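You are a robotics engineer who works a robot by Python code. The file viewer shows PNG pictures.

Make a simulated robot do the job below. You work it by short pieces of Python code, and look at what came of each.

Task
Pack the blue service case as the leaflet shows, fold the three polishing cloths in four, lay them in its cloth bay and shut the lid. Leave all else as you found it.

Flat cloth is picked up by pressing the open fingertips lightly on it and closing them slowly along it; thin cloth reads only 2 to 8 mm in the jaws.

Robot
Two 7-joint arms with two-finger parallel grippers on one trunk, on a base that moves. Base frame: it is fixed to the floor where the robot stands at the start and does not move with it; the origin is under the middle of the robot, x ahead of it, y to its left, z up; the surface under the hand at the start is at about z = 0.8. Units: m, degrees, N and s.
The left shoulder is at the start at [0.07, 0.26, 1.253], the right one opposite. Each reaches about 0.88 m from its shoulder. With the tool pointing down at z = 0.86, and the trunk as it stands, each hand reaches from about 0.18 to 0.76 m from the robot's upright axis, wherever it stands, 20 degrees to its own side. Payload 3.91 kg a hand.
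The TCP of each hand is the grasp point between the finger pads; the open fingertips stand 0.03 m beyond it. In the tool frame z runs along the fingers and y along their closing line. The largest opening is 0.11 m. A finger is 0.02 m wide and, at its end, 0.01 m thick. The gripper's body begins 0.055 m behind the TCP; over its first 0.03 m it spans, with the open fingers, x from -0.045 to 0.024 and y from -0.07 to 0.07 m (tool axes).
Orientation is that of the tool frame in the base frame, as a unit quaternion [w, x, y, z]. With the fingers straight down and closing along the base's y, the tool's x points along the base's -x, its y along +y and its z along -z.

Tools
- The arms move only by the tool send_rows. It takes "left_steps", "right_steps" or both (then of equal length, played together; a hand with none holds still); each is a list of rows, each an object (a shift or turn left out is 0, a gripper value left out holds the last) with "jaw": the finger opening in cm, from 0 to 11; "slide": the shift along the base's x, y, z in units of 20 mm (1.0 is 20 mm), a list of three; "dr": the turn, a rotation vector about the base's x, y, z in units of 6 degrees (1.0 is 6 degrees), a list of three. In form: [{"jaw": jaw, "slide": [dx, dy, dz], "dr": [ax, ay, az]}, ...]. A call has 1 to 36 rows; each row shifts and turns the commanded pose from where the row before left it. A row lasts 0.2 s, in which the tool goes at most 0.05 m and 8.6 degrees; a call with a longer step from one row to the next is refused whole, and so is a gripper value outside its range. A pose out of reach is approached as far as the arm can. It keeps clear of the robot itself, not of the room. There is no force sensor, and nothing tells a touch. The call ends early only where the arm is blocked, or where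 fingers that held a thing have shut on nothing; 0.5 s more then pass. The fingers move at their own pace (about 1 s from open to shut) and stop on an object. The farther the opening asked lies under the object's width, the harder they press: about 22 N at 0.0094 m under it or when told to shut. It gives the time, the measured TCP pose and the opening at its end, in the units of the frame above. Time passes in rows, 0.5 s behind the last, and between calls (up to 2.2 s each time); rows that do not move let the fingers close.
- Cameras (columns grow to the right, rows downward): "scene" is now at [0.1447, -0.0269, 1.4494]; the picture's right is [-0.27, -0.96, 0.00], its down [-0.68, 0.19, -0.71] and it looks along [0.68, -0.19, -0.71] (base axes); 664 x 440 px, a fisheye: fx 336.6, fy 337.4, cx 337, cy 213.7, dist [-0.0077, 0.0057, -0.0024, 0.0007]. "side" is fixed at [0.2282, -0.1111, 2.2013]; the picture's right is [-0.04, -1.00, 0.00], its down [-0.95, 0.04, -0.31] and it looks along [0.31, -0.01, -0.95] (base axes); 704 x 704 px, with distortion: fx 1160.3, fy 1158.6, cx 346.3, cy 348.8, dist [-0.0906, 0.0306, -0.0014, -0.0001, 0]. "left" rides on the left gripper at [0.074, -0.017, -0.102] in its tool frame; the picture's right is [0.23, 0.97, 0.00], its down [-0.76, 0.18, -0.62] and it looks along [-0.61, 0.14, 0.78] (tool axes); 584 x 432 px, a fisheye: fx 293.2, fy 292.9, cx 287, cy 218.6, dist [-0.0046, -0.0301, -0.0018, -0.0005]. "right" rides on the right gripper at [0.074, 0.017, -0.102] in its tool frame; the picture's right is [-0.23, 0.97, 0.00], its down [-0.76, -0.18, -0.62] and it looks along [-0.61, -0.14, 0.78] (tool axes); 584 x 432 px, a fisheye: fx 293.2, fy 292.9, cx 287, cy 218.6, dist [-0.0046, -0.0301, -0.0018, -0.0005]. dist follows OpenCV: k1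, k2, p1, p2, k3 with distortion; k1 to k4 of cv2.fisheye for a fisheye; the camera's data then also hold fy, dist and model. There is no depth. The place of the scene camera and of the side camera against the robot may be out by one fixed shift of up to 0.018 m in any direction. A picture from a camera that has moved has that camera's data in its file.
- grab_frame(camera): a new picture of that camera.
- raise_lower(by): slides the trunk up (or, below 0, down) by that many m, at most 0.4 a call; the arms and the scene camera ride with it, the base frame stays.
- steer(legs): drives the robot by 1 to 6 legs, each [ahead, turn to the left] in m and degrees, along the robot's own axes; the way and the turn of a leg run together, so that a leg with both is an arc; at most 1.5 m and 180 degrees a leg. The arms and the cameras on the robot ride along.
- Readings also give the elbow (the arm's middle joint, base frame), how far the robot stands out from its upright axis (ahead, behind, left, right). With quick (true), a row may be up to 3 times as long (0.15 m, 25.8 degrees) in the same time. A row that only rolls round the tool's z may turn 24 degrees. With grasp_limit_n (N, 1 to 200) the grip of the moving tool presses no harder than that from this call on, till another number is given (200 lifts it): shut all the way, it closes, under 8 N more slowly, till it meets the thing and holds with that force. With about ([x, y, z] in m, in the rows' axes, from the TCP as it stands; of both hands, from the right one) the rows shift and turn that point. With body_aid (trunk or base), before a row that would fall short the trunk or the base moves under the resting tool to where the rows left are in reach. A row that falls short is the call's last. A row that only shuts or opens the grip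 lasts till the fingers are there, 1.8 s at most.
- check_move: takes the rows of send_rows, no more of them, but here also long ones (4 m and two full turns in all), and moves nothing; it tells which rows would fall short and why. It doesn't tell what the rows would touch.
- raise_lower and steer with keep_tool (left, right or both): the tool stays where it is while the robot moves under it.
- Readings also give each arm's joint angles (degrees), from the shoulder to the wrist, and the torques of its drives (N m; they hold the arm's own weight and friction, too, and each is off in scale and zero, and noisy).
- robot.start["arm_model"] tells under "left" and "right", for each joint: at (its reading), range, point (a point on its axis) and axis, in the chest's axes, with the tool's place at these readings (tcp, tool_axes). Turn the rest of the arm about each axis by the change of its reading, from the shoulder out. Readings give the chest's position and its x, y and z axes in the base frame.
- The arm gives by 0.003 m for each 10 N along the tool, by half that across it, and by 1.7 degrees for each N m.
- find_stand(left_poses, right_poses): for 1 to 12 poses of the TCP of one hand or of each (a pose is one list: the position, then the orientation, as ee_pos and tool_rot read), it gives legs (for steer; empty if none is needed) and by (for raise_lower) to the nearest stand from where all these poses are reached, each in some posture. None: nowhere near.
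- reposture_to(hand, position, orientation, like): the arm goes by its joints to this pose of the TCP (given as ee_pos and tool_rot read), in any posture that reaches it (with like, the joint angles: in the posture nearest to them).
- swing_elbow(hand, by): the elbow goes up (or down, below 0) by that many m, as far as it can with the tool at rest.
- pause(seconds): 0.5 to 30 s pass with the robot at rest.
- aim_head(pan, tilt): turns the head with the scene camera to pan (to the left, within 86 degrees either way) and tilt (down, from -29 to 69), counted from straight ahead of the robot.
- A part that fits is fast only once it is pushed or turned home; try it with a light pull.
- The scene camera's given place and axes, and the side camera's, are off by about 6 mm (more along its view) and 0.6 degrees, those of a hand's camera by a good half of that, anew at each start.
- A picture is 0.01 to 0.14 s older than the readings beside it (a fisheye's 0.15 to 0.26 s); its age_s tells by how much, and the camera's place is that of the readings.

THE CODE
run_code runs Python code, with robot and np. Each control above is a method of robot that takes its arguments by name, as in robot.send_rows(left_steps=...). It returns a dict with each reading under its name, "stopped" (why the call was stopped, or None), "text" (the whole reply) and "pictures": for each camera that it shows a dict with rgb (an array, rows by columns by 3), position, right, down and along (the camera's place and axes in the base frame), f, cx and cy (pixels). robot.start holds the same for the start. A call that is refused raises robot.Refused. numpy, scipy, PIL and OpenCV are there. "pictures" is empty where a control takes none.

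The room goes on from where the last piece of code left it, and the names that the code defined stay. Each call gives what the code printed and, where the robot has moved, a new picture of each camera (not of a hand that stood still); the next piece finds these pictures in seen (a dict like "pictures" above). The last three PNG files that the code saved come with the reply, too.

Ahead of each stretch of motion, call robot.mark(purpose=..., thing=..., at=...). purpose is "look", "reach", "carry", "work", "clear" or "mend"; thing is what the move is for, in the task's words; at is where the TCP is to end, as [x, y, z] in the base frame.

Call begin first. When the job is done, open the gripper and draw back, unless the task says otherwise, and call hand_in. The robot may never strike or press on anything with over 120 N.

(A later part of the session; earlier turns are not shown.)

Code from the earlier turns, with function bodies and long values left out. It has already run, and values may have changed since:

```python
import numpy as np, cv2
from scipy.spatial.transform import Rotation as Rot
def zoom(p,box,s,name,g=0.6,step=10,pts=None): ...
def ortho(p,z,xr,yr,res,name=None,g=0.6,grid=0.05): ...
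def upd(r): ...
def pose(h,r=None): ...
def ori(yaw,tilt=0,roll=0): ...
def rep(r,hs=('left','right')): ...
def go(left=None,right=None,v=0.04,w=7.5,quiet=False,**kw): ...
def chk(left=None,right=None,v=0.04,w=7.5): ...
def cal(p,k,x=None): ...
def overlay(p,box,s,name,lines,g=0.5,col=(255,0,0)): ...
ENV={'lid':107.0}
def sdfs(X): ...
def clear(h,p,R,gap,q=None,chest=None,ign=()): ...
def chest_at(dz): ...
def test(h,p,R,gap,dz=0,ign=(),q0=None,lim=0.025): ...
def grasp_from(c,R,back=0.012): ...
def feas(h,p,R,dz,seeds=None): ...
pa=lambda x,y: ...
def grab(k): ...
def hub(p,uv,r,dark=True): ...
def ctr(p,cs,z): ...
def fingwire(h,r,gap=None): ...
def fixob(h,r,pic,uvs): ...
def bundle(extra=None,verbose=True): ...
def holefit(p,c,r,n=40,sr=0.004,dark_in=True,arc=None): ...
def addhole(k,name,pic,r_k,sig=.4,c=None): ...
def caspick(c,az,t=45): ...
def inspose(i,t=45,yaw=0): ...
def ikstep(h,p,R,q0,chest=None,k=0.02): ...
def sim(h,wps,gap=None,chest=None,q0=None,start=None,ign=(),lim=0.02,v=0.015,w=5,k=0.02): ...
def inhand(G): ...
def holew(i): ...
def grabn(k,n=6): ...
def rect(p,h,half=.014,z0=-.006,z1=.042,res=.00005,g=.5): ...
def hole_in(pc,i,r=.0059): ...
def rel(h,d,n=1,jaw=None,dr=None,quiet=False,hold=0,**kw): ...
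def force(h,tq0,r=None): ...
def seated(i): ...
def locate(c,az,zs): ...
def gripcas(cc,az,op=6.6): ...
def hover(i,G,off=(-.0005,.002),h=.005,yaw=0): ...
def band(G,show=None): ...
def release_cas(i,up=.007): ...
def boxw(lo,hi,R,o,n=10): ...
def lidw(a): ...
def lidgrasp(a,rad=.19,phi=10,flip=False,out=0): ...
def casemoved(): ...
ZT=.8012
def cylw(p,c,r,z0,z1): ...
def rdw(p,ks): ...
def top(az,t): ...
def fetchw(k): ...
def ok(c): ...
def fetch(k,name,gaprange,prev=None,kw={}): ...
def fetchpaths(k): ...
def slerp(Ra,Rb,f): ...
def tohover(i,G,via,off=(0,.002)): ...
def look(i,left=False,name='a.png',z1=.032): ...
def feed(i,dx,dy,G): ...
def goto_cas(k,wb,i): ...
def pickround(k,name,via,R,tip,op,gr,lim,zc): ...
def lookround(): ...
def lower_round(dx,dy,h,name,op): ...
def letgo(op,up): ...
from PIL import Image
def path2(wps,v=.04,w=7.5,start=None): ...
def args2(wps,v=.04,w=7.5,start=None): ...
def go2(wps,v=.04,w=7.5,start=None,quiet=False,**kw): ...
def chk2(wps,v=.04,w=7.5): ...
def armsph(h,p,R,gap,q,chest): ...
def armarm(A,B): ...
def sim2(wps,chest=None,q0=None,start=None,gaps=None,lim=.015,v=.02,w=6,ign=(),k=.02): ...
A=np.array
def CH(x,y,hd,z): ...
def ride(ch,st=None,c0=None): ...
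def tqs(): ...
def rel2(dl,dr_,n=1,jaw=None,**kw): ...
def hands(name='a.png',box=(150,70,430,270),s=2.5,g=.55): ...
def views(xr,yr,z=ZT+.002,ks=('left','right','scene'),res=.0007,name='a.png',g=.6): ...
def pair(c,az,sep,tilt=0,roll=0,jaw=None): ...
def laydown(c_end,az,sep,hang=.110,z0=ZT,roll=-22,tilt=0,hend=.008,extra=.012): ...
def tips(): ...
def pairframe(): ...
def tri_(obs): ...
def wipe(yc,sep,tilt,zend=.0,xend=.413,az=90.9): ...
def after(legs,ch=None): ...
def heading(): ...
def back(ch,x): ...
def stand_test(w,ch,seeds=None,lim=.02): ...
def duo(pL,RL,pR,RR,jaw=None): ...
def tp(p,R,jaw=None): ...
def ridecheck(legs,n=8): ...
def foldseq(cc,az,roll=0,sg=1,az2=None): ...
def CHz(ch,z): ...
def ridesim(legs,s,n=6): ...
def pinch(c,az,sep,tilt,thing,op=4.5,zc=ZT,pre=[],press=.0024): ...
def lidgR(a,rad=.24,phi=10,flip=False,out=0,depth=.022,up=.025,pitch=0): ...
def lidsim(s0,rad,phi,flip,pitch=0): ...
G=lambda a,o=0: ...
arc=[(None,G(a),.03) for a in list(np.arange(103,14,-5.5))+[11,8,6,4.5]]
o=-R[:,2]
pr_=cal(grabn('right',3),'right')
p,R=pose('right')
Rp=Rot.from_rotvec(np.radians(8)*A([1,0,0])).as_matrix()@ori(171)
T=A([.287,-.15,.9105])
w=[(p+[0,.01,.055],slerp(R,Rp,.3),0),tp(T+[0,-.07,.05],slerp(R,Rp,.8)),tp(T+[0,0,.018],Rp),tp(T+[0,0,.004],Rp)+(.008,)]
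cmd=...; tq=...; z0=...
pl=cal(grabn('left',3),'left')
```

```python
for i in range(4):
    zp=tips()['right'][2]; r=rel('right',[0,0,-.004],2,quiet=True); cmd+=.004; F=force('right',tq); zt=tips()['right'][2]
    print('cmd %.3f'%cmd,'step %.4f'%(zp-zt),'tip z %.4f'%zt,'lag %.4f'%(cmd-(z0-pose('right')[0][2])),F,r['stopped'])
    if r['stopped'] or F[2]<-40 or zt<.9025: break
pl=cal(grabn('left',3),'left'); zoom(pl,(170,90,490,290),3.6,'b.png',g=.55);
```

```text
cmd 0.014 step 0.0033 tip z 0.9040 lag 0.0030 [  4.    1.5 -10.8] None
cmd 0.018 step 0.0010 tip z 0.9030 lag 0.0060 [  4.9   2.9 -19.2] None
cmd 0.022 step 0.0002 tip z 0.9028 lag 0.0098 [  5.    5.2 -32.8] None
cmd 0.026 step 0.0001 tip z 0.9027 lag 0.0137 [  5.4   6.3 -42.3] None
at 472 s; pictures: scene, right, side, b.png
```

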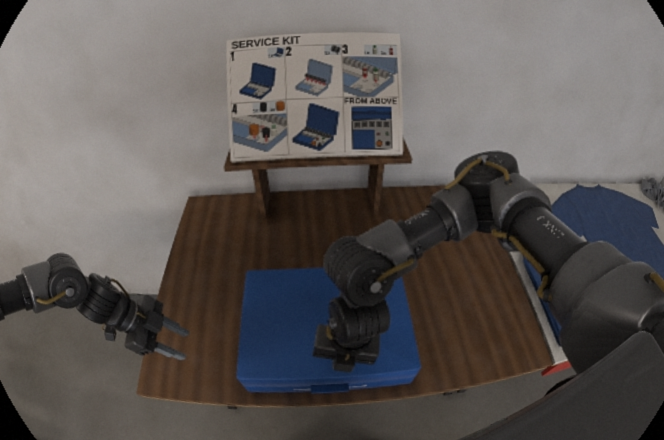

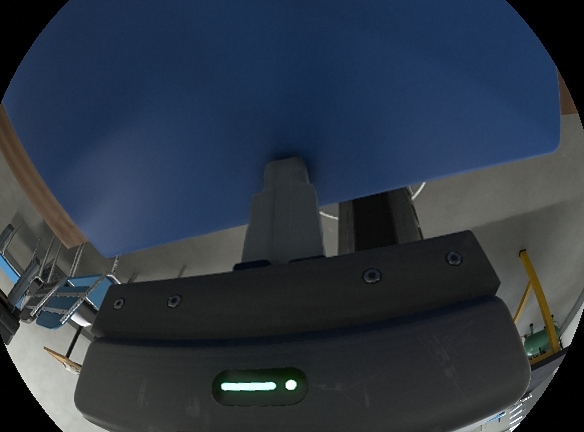

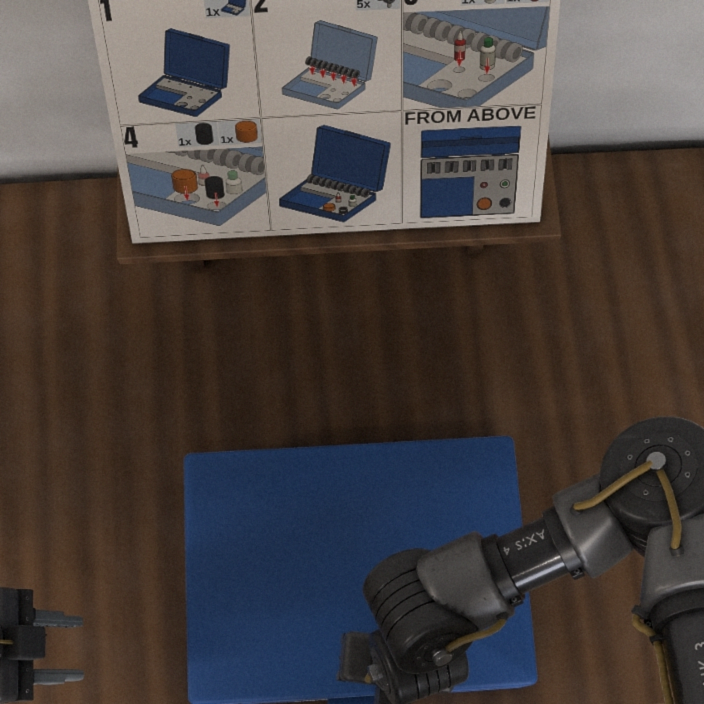

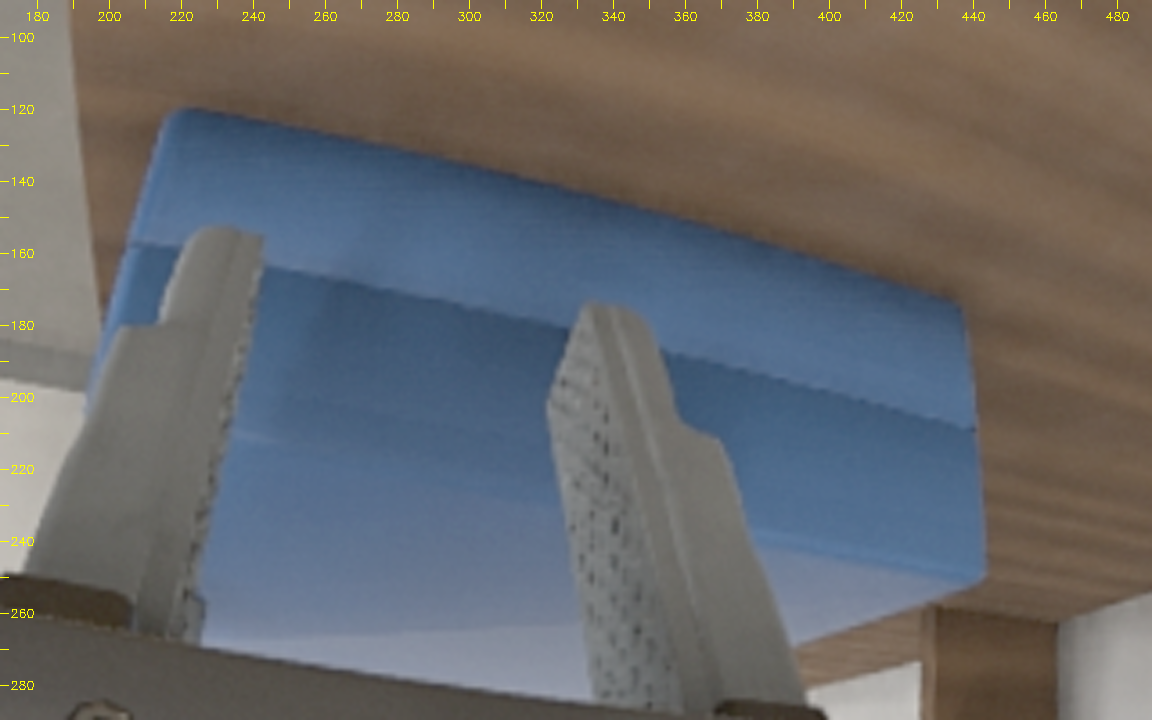

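```python
ENV['lid']=0
p,R=pose('right'); robot.mark(purpose='clear',thing='lid of the service case',at=(p+[0,-.02,.07]).tolist())
rows=[{'slide':[0,0,.007/.02]}]*2+[{'slide':[0,0,.014/.02]},{'slide':[0,-.005/.02,.025/.02],'jaw':8},{'slide':[0,-.015/.02,.03/.02]}]
r=upd(robot.send_rows(right_steps=rows)); rep(r,['right'])
pl=cal(grabn('left',3),'left'); zoom(pl,(170,90,490,290),3.6,'b.png',g=.55)
zoom(grabn('scene',4),(220,330,440,410),6,'c.png',g=.55);
```

```text
right [ 0.2873 -0.174   1.0015] z [ 0.009  0.137 -0.99 ] y [-0.159 -0.978 -0.137] gap 0.0799 q [84.4, 19.7, -110.8, 129.5, -68.5, -22.8, 37.6] elbow [0.417, -0.394, 1.328]
t 473.8 chest [-0.0835, -0.1363, 1.3742]
at 474 s; pictures: scene, right, side, b.png, c.png
```

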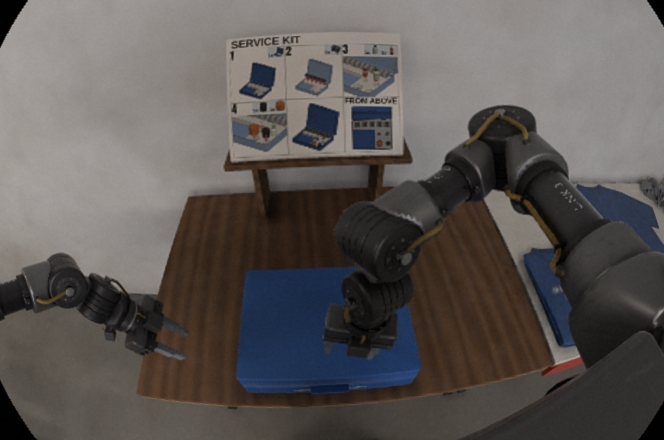

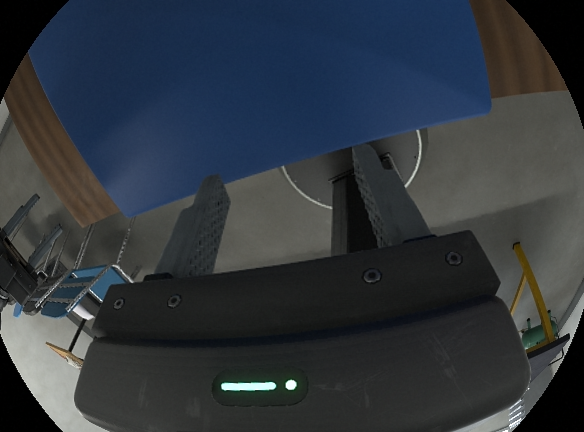

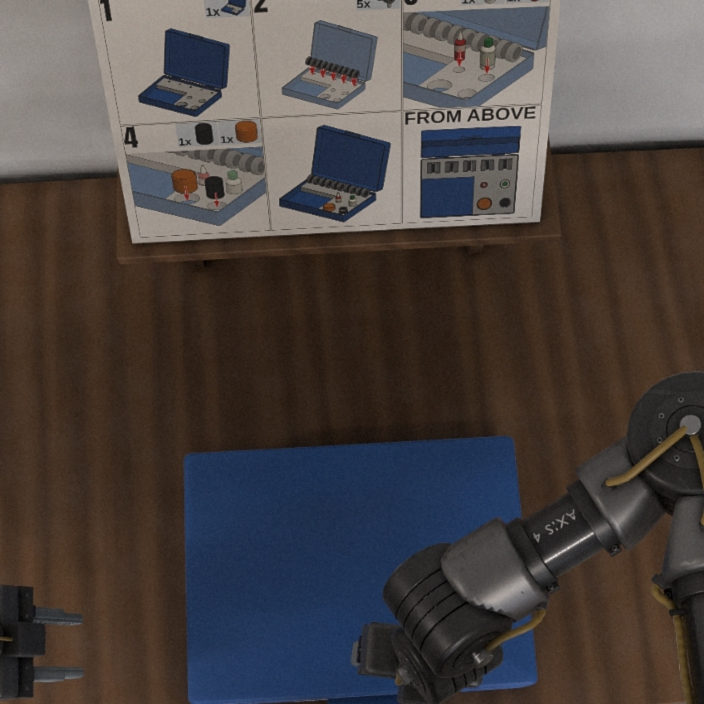

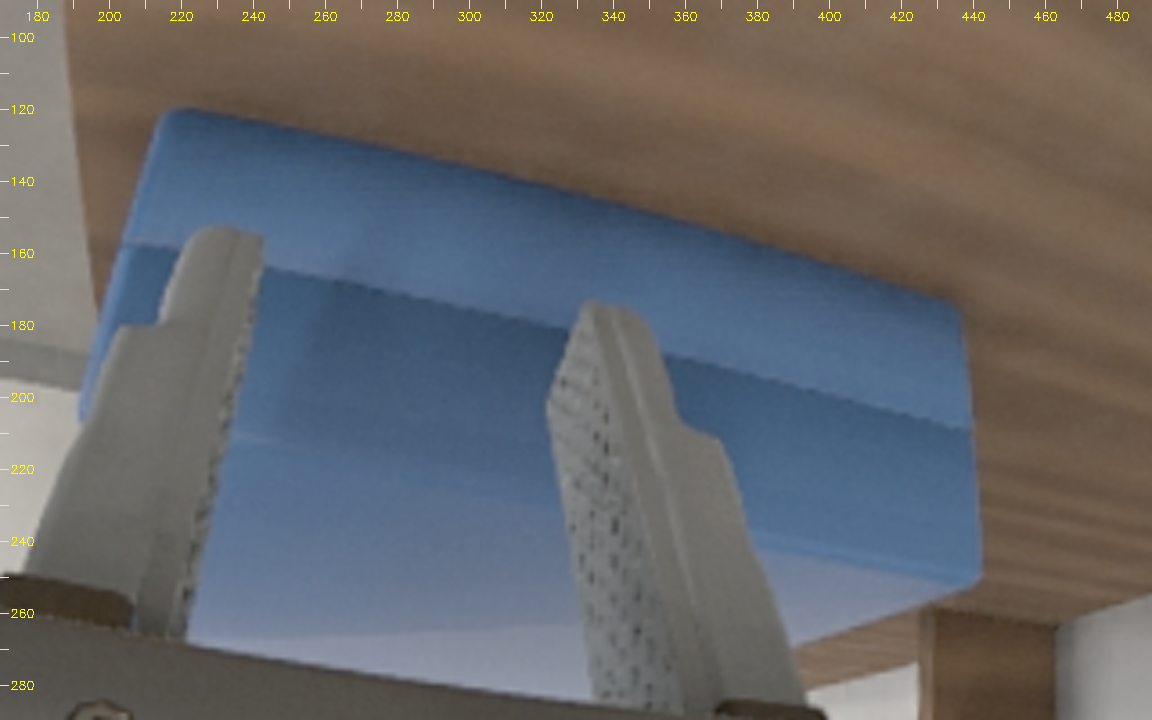

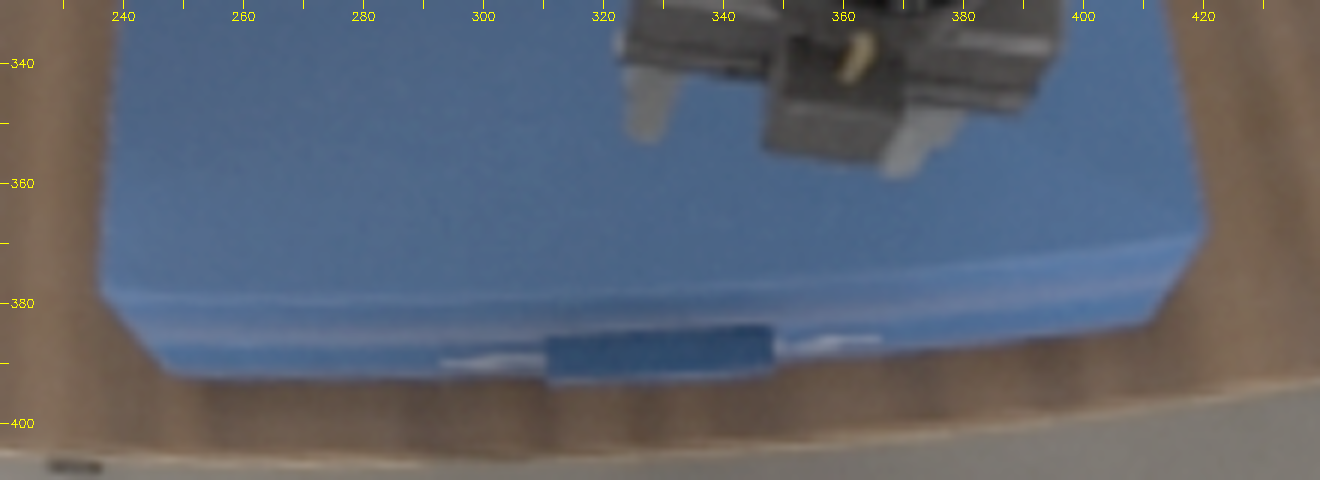

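```python
pl_,Rl_=pose('left'); pr,Rr=pose('right')
w=[((pl_+[-.02,.03,.06],Rl_,8),(A([.28,-.40,1.04]),Rr,8))]
s=sim2(w,lim=.05)
if ok(chk2(w)):
    robot.mark(purpose='clear',thing='service case',at=[.28,-.40,1.04])
    r=go2(w)
pd=cal(grabn('side',3),'side'); overlay(pd,(100,380,620,704),2.2,'a.png',lidw(0),g=.55)
ps=cal(grabn('scene',3),'scene'); p0=cal(robot.start['pictures']['scene'],'scene')
Image.fromarray(np.hstack([ortho(p_,ZT+.01,(.2,.95),(-1.45,-.65),.0013,None,g=.7,grid=.1) for p_ in (p0,ps)])).save('b.png')
```

```text
left n 12 ikerr 0.0000 margin 32@11 qend [  78.   54. -101.  104.  -52.   13.   39.] | 
right n 12 ikerr 0.0009 margin 0@8 qend [ 112.   58. -147.  144.  -48.  -22.    2.] | 
  arm-arm 311 mm ('fing', 'fing') @0
6 every row is in reach
left [0.3002 0.2208 1.005 ] z [ 0.014 -0.528 -0.849] y [ 0.999  0.033 -0.003] gap 0.0803 q [82.6, 53.7, -108.6, 104.8, -47.1, 14.6, 40.0] elbow [0.105, 0.466, 1.332]
right [ 0.2812 -0.4004  1.0397] z [ 0.001  0.134 -0.991] y [-0.158 -0.979 -0.132] gap 0.0799 q [111.8, 57.5, -146.6, 143.8, -48.0, -21.0, 2.4] elbow [0.314, -0.632, 1.431]
t 476.4 chest [-0.0834, -0.1364, 1.3738]
at 476 s; pictures: scene, right, left, side, a.png, b.png
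```

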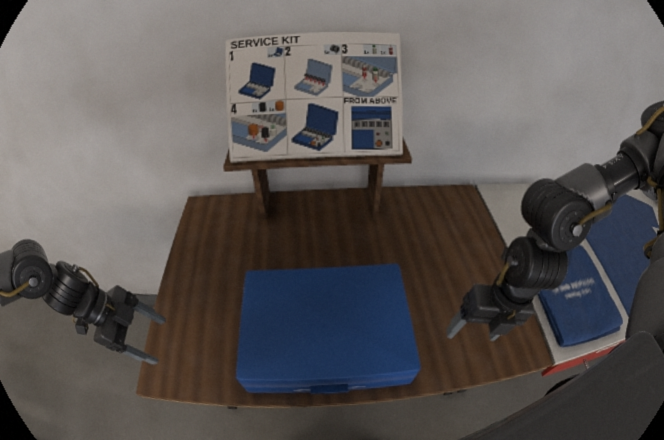

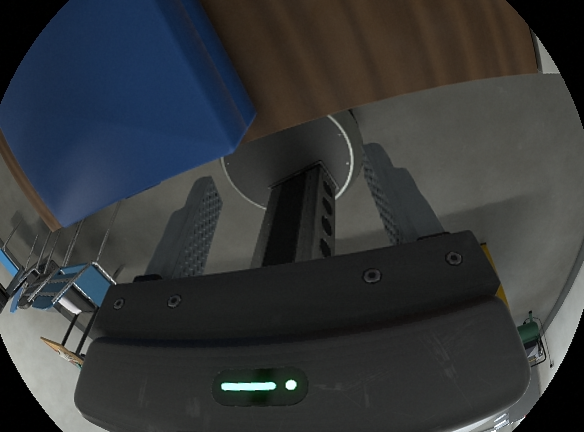

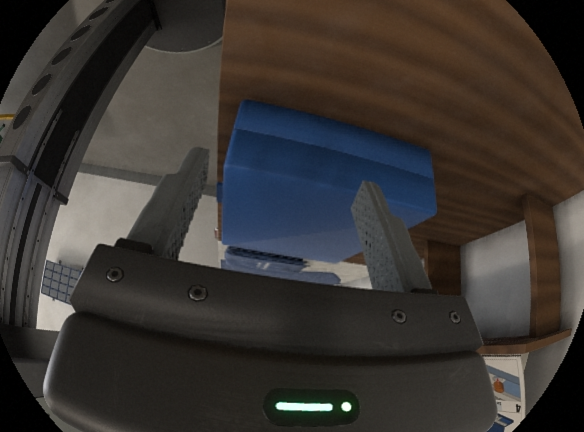

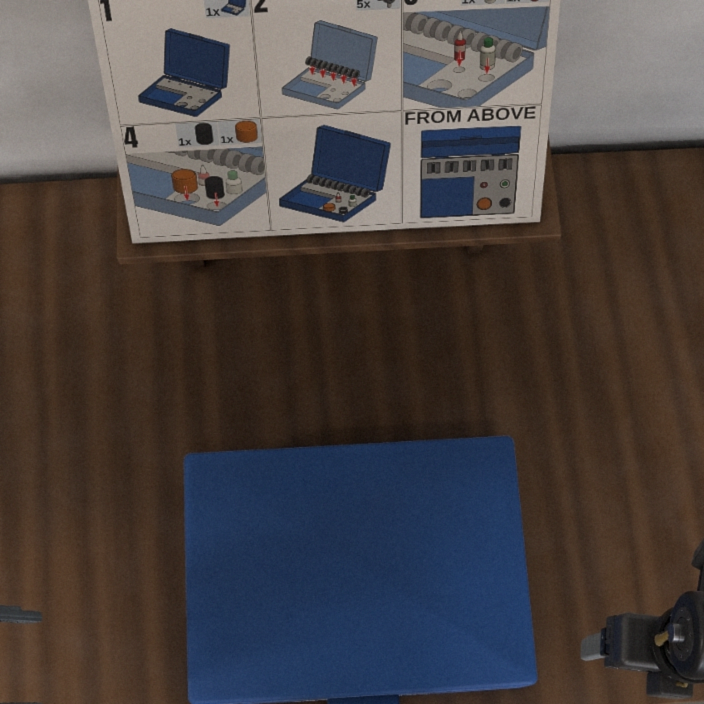

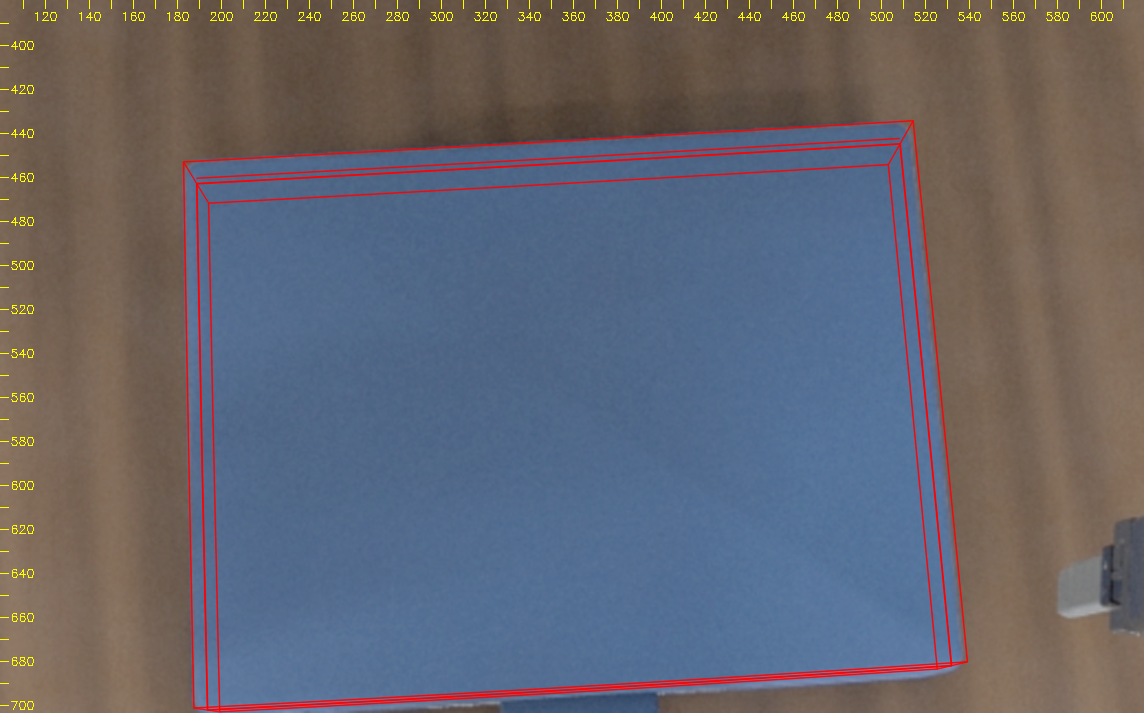

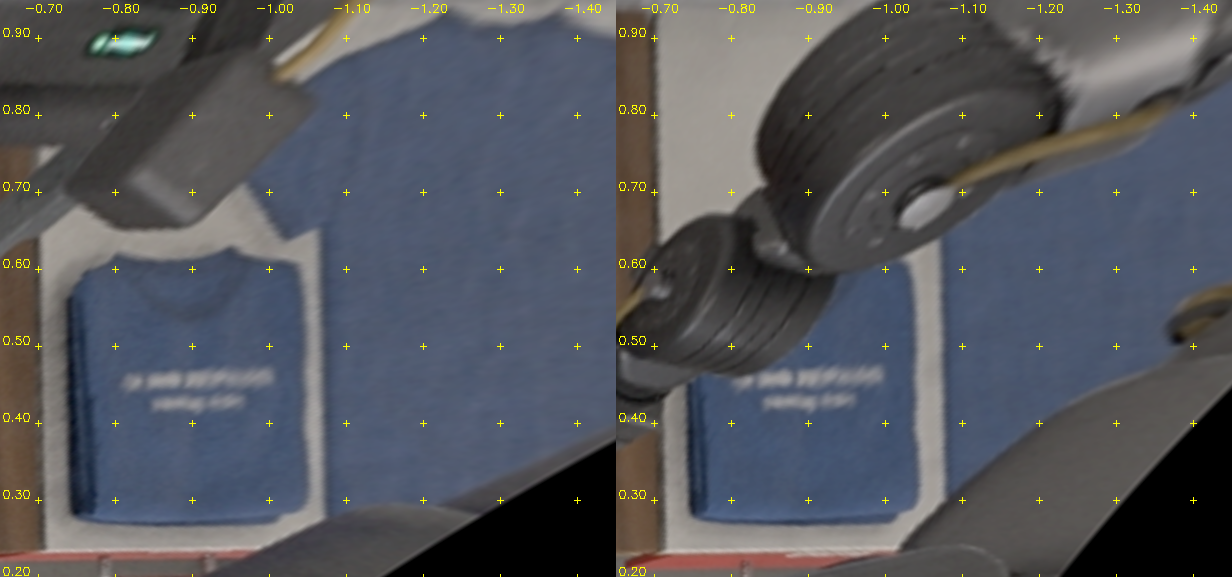

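Request:
hand_in()

```text
Handed in.
```

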